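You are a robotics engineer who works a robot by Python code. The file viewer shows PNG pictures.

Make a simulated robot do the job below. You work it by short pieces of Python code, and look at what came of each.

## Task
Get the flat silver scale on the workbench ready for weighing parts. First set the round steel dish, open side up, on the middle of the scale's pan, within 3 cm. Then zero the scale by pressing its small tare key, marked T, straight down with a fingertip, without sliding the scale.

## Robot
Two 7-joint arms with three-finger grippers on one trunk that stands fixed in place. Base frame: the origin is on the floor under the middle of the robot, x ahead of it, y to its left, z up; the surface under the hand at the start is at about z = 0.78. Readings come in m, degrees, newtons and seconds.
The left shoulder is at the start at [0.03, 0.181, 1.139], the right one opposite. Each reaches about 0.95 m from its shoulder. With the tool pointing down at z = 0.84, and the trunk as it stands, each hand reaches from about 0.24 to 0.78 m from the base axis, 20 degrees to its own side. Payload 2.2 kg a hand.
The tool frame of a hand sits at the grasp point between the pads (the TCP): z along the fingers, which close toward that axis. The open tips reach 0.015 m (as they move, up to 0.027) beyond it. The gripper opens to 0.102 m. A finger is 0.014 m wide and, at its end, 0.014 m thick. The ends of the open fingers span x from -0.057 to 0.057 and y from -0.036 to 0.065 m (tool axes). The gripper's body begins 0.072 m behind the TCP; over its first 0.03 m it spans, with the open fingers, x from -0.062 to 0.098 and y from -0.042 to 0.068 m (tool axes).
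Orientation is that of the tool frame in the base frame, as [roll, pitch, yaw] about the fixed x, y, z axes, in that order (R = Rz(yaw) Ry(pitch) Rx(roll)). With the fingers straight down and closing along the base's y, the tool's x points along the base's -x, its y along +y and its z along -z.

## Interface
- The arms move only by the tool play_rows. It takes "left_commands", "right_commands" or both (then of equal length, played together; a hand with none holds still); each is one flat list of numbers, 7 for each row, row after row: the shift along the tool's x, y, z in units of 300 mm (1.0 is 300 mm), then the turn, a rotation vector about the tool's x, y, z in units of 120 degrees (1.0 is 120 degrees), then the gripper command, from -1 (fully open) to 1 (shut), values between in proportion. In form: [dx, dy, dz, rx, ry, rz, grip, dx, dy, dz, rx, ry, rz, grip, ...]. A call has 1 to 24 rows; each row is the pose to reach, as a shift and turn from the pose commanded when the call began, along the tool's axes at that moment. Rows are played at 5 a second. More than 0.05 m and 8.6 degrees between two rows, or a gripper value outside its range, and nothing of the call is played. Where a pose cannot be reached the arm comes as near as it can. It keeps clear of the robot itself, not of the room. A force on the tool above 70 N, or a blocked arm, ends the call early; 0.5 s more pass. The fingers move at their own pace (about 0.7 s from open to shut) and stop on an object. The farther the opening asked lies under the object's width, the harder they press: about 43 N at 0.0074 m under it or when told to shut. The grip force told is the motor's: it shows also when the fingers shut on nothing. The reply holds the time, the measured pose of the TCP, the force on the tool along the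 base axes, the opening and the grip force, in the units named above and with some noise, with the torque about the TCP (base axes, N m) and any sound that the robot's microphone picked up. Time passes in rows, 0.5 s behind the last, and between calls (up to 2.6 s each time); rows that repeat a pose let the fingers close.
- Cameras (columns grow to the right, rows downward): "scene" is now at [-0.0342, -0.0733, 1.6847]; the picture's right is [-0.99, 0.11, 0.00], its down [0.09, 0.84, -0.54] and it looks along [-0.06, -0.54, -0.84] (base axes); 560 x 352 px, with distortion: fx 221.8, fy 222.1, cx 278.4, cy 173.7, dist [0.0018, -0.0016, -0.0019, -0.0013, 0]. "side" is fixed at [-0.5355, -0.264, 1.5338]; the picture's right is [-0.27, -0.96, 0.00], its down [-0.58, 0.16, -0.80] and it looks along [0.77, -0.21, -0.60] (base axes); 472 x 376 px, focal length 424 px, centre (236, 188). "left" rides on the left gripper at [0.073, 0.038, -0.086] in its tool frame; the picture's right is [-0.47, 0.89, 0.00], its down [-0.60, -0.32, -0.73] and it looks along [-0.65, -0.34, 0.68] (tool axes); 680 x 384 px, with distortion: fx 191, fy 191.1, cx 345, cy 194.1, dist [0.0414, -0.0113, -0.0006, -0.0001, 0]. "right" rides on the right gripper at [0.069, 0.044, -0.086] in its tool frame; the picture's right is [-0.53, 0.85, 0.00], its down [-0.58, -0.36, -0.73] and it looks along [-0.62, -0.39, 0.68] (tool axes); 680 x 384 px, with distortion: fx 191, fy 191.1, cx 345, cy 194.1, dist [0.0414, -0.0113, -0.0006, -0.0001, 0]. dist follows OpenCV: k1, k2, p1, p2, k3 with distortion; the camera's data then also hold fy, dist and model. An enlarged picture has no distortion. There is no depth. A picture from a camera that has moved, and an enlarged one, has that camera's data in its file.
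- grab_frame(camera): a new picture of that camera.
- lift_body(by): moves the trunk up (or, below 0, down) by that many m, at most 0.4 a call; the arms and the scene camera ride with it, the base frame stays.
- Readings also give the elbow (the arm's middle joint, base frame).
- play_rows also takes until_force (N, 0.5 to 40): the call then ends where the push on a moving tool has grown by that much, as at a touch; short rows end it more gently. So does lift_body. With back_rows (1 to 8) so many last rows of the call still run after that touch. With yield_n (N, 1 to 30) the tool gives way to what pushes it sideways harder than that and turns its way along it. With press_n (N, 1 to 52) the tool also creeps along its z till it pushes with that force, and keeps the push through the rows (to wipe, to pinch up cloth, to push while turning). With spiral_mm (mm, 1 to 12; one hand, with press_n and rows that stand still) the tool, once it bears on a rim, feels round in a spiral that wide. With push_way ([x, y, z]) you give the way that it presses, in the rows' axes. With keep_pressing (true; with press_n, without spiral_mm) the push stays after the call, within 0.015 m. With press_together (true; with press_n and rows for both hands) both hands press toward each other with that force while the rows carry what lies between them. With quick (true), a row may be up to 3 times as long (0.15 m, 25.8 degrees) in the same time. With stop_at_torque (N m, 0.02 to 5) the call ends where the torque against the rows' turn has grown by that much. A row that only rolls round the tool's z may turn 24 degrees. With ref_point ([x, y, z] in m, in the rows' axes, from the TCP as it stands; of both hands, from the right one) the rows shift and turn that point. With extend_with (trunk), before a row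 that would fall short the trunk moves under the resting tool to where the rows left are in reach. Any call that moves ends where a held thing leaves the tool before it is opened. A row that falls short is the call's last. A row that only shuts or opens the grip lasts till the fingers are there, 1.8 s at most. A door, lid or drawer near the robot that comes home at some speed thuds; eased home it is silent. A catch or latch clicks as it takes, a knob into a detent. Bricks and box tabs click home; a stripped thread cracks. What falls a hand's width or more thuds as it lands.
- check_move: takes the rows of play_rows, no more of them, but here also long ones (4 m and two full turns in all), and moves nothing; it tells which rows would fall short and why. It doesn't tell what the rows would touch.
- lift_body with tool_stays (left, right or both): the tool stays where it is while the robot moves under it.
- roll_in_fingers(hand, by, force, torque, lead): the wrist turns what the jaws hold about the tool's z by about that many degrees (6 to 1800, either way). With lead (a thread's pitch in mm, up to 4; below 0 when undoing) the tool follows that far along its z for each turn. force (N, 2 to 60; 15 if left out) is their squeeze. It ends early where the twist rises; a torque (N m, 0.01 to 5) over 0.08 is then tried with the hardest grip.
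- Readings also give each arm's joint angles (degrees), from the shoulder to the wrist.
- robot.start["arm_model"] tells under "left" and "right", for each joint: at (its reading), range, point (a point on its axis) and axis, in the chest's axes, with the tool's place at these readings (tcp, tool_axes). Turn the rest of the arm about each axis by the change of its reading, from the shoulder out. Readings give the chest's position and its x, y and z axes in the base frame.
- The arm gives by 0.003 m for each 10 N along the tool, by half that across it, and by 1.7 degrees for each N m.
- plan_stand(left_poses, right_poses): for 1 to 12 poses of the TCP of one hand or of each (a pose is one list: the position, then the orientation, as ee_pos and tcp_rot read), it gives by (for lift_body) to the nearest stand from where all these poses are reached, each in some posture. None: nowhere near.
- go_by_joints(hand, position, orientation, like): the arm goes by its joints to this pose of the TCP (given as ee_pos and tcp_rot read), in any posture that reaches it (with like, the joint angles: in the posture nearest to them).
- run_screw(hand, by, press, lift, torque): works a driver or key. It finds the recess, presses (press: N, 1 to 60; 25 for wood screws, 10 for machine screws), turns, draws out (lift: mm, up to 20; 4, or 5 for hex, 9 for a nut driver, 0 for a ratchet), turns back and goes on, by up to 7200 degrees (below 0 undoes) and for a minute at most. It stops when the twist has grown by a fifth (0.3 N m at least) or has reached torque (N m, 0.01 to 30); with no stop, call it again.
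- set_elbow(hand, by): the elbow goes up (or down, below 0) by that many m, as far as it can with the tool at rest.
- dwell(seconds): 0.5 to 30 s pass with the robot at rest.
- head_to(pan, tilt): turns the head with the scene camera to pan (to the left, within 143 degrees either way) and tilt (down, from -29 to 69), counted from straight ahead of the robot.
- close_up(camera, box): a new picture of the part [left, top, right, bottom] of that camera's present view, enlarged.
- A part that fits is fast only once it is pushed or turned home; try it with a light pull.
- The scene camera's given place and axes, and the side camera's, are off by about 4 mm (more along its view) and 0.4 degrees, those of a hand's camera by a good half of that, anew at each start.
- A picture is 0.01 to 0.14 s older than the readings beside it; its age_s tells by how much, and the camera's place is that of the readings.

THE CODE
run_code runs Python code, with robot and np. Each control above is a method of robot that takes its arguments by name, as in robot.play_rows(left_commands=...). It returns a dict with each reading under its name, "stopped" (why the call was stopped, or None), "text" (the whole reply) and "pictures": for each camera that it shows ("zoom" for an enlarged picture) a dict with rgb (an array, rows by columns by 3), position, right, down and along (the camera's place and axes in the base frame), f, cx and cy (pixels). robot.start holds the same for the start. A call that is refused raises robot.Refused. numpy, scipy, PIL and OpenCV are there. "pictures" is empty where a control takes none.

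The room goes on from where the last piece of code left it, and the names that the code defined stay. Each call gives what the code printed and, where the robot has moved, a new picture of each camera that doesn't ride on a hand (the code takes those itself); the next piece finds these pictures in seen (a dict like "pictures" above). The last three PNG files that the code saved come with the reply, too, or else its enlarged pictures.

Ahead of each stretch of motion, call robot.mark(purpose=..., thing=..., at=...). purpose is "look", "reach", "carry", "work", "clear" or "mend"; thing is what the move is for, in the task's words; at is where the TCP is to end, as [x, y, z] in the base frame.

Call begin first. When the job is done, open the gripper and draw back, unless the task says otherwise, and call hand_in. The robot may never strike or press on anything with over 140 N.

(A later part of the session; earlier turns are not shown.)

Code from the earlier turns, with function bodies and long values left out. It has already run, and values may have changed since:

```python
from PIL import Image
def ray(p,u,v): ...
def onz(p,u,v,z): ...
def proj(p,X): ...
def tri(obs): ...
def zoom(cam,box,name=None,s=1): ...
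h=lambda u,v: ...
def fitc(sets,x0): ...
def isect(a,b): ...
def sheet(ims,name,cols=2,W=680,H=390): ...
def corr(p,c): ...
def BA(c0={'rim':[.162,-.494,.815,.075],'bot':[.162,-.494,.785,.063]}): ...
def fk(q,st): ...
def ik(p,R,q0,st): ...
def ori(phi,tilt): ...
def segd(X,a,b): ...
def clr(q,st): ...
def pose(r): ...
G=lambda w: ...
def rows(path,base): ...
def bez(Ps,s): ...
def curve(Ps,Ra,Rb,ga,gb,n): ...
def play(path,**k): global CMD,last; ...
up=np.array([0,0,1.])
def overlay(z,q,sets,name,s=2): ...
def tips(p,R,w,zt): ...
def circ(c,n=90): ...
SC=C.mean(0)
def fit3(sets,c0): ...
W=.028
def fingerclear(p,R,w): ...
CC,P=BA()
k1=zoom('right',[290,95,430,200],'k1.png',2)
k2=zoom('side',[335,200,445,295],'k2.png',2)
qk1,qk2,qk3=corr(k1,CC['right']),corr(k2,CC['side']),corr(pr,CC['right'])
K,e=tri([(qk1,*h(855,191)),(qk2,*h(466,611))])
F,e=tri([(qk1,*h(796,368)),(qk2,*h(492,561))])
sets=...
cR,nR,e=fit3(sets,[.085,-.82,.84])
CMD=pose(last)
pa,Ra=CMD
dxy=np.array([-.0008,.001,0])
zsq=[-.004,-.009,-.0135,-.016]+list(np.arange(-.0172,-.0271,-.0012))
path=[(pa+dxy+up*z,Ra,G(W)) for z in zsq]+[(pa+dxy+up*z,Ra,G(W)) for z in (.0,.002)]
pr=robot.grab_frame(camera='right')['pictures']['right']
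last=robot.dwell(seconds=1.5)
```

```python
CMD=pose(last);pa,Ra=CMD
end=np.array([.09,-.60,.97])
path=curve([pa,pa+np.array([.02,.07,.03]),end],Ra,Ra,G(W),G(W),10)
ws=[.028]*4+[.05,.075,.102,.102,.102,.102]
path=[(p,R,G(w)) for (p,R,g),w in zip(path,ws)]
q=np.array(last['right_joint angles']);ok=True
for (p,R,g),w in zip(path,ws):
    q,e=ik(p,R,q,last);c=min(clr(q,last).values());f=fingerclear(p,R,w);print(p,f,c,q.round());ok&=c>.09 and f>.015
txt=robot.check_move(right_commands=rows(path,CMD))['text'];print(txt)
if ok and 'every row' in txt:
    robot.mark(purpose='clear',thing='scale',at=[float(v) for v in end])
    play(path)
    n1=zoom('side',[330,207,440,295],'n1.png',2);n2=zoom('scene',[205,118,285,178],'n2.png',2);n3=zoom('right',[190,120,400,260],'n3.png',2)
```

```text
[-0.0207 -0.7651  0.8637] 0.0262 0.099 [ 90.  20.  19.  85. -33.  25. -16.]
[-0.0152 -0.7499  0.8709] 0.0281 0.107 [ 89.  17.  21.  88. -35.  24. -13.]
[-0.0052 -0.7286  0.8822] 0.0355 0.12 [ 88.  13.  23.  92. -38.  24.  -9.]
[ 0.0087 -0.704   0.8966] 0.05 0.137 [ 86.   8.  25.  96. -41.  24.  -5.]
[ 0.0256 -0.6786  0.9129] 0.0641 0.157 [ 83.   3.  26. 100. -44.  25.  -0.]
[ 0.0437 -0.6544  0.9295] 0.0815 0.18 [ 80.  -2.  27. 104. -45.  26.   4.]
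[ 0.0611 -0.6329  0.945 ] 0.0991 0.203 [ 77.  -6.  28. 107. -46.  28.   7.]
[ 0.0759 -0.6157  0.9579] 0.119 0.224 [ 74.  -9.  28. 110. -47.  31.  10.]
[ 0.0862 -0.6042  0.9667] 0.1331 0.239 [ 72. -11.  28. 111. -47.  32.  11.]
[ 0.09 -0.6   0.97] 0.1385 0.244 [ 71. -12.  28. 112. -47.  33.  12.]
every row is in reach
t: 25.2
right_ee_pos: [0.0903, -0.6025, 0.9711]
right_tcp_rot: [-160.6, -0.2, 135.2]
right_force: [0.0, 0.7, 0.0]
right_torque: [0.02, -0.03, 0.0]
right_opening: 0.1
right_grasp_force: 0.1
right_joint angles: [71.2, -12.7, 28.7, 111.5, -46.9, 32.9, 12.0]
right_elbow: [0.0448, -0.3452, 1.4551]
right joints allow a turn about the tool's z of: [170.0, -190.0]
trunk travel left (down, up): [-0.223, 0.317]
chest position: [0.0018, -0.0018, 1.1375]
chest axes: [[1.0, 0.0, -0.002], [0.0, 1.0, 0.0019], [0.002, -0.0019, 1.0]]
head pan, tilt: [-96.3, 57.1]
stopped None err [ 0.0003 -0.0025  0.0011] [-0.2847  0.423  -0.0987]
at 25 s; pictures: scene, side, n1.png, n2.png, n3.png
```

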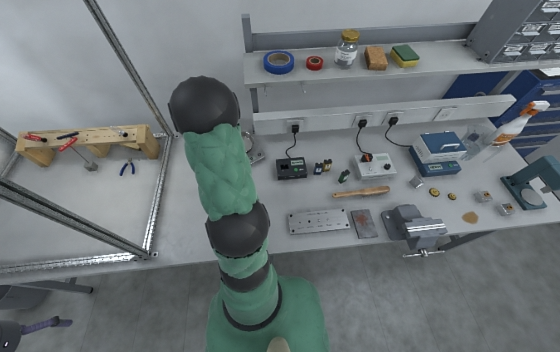

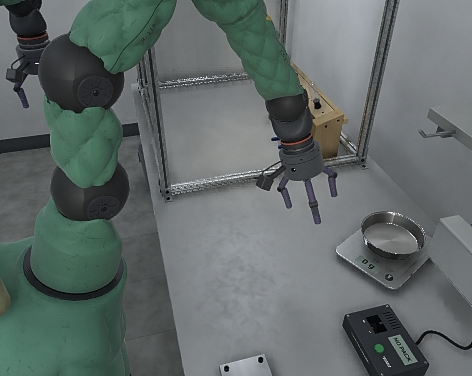

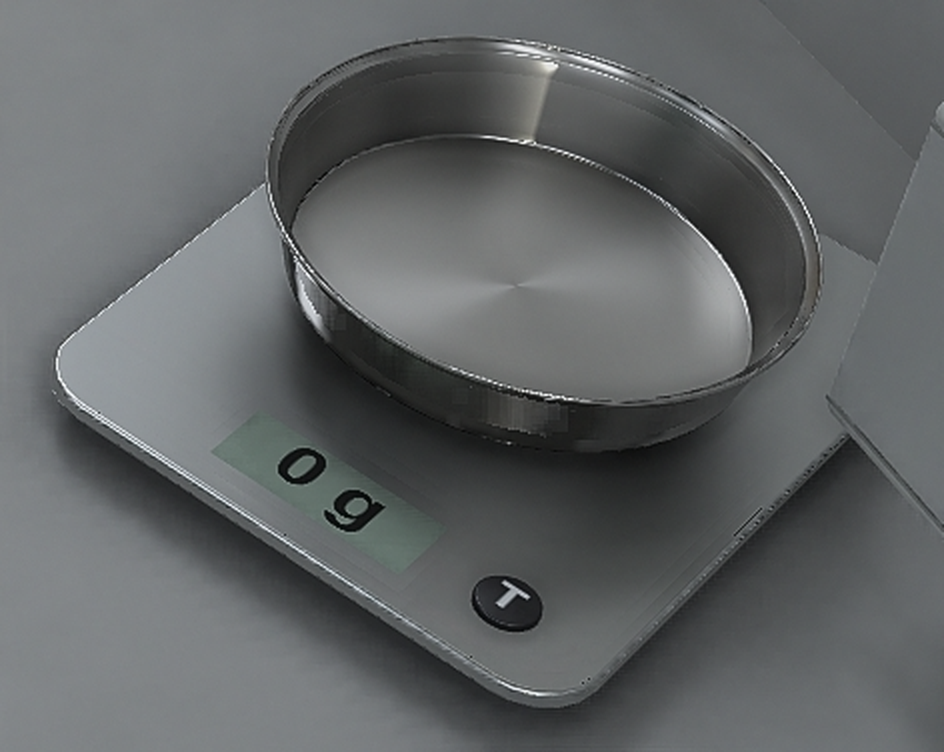

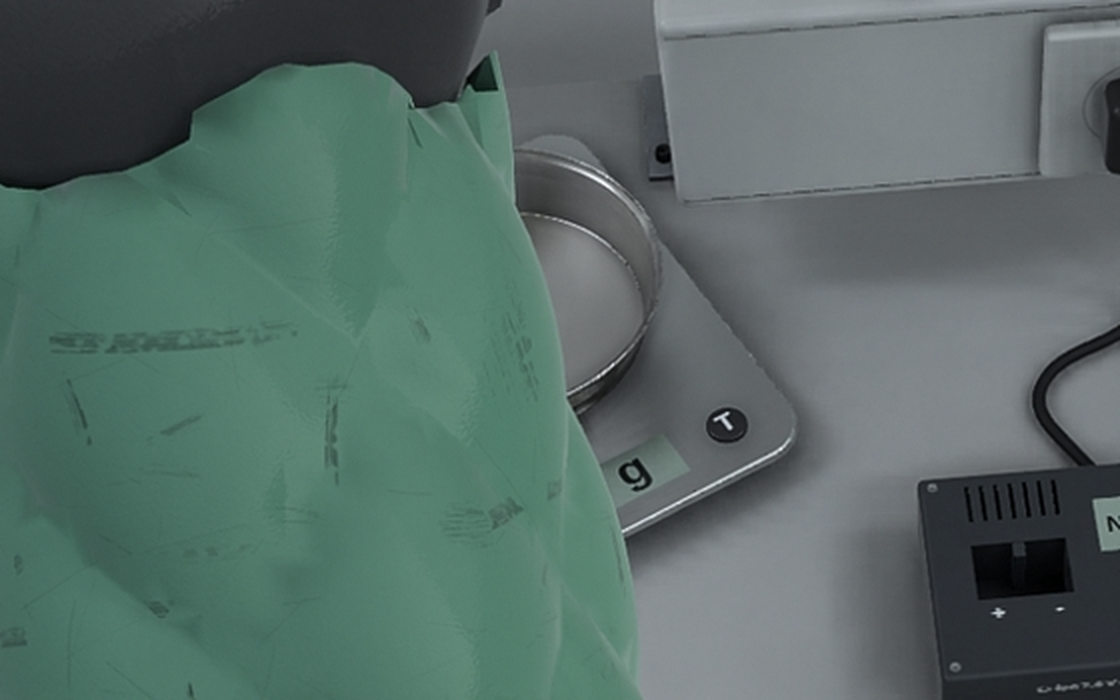

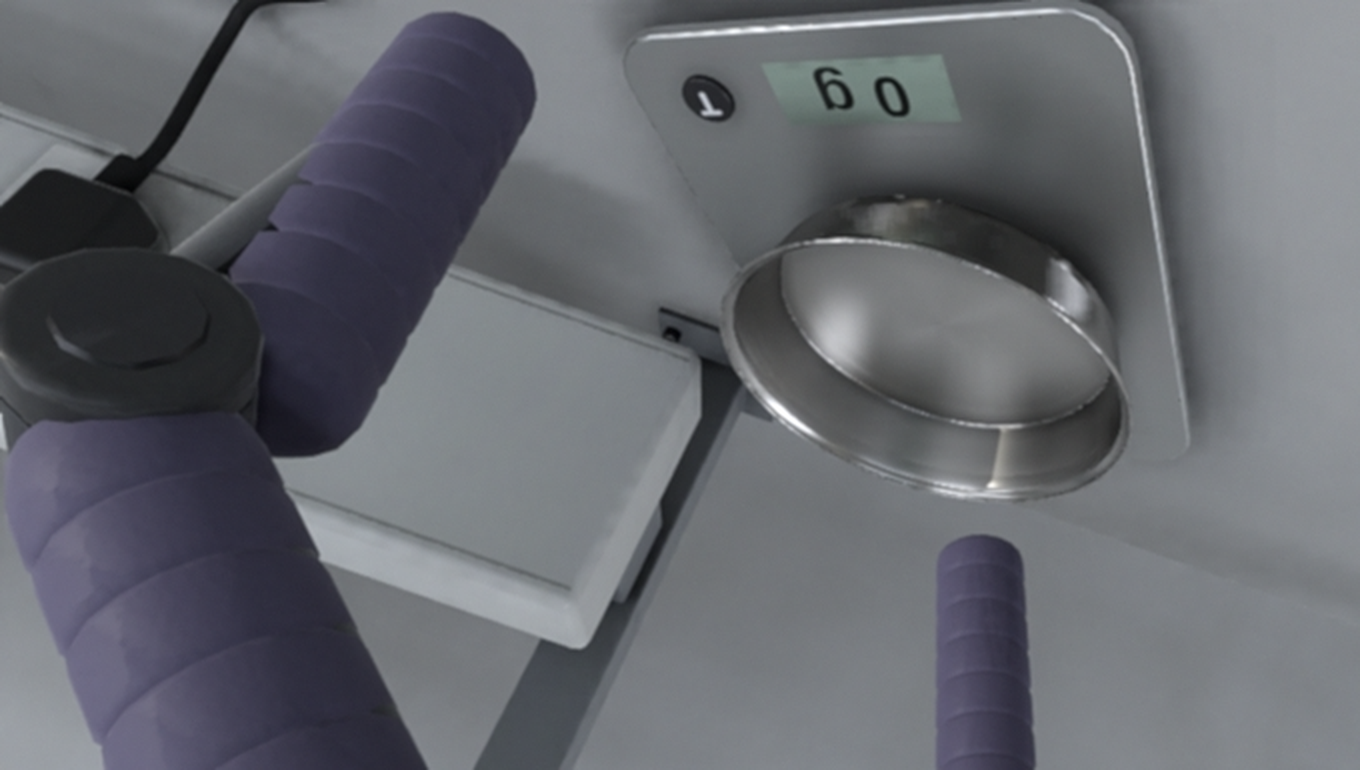

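Request:
hand_in()

```text
Handed in.
```

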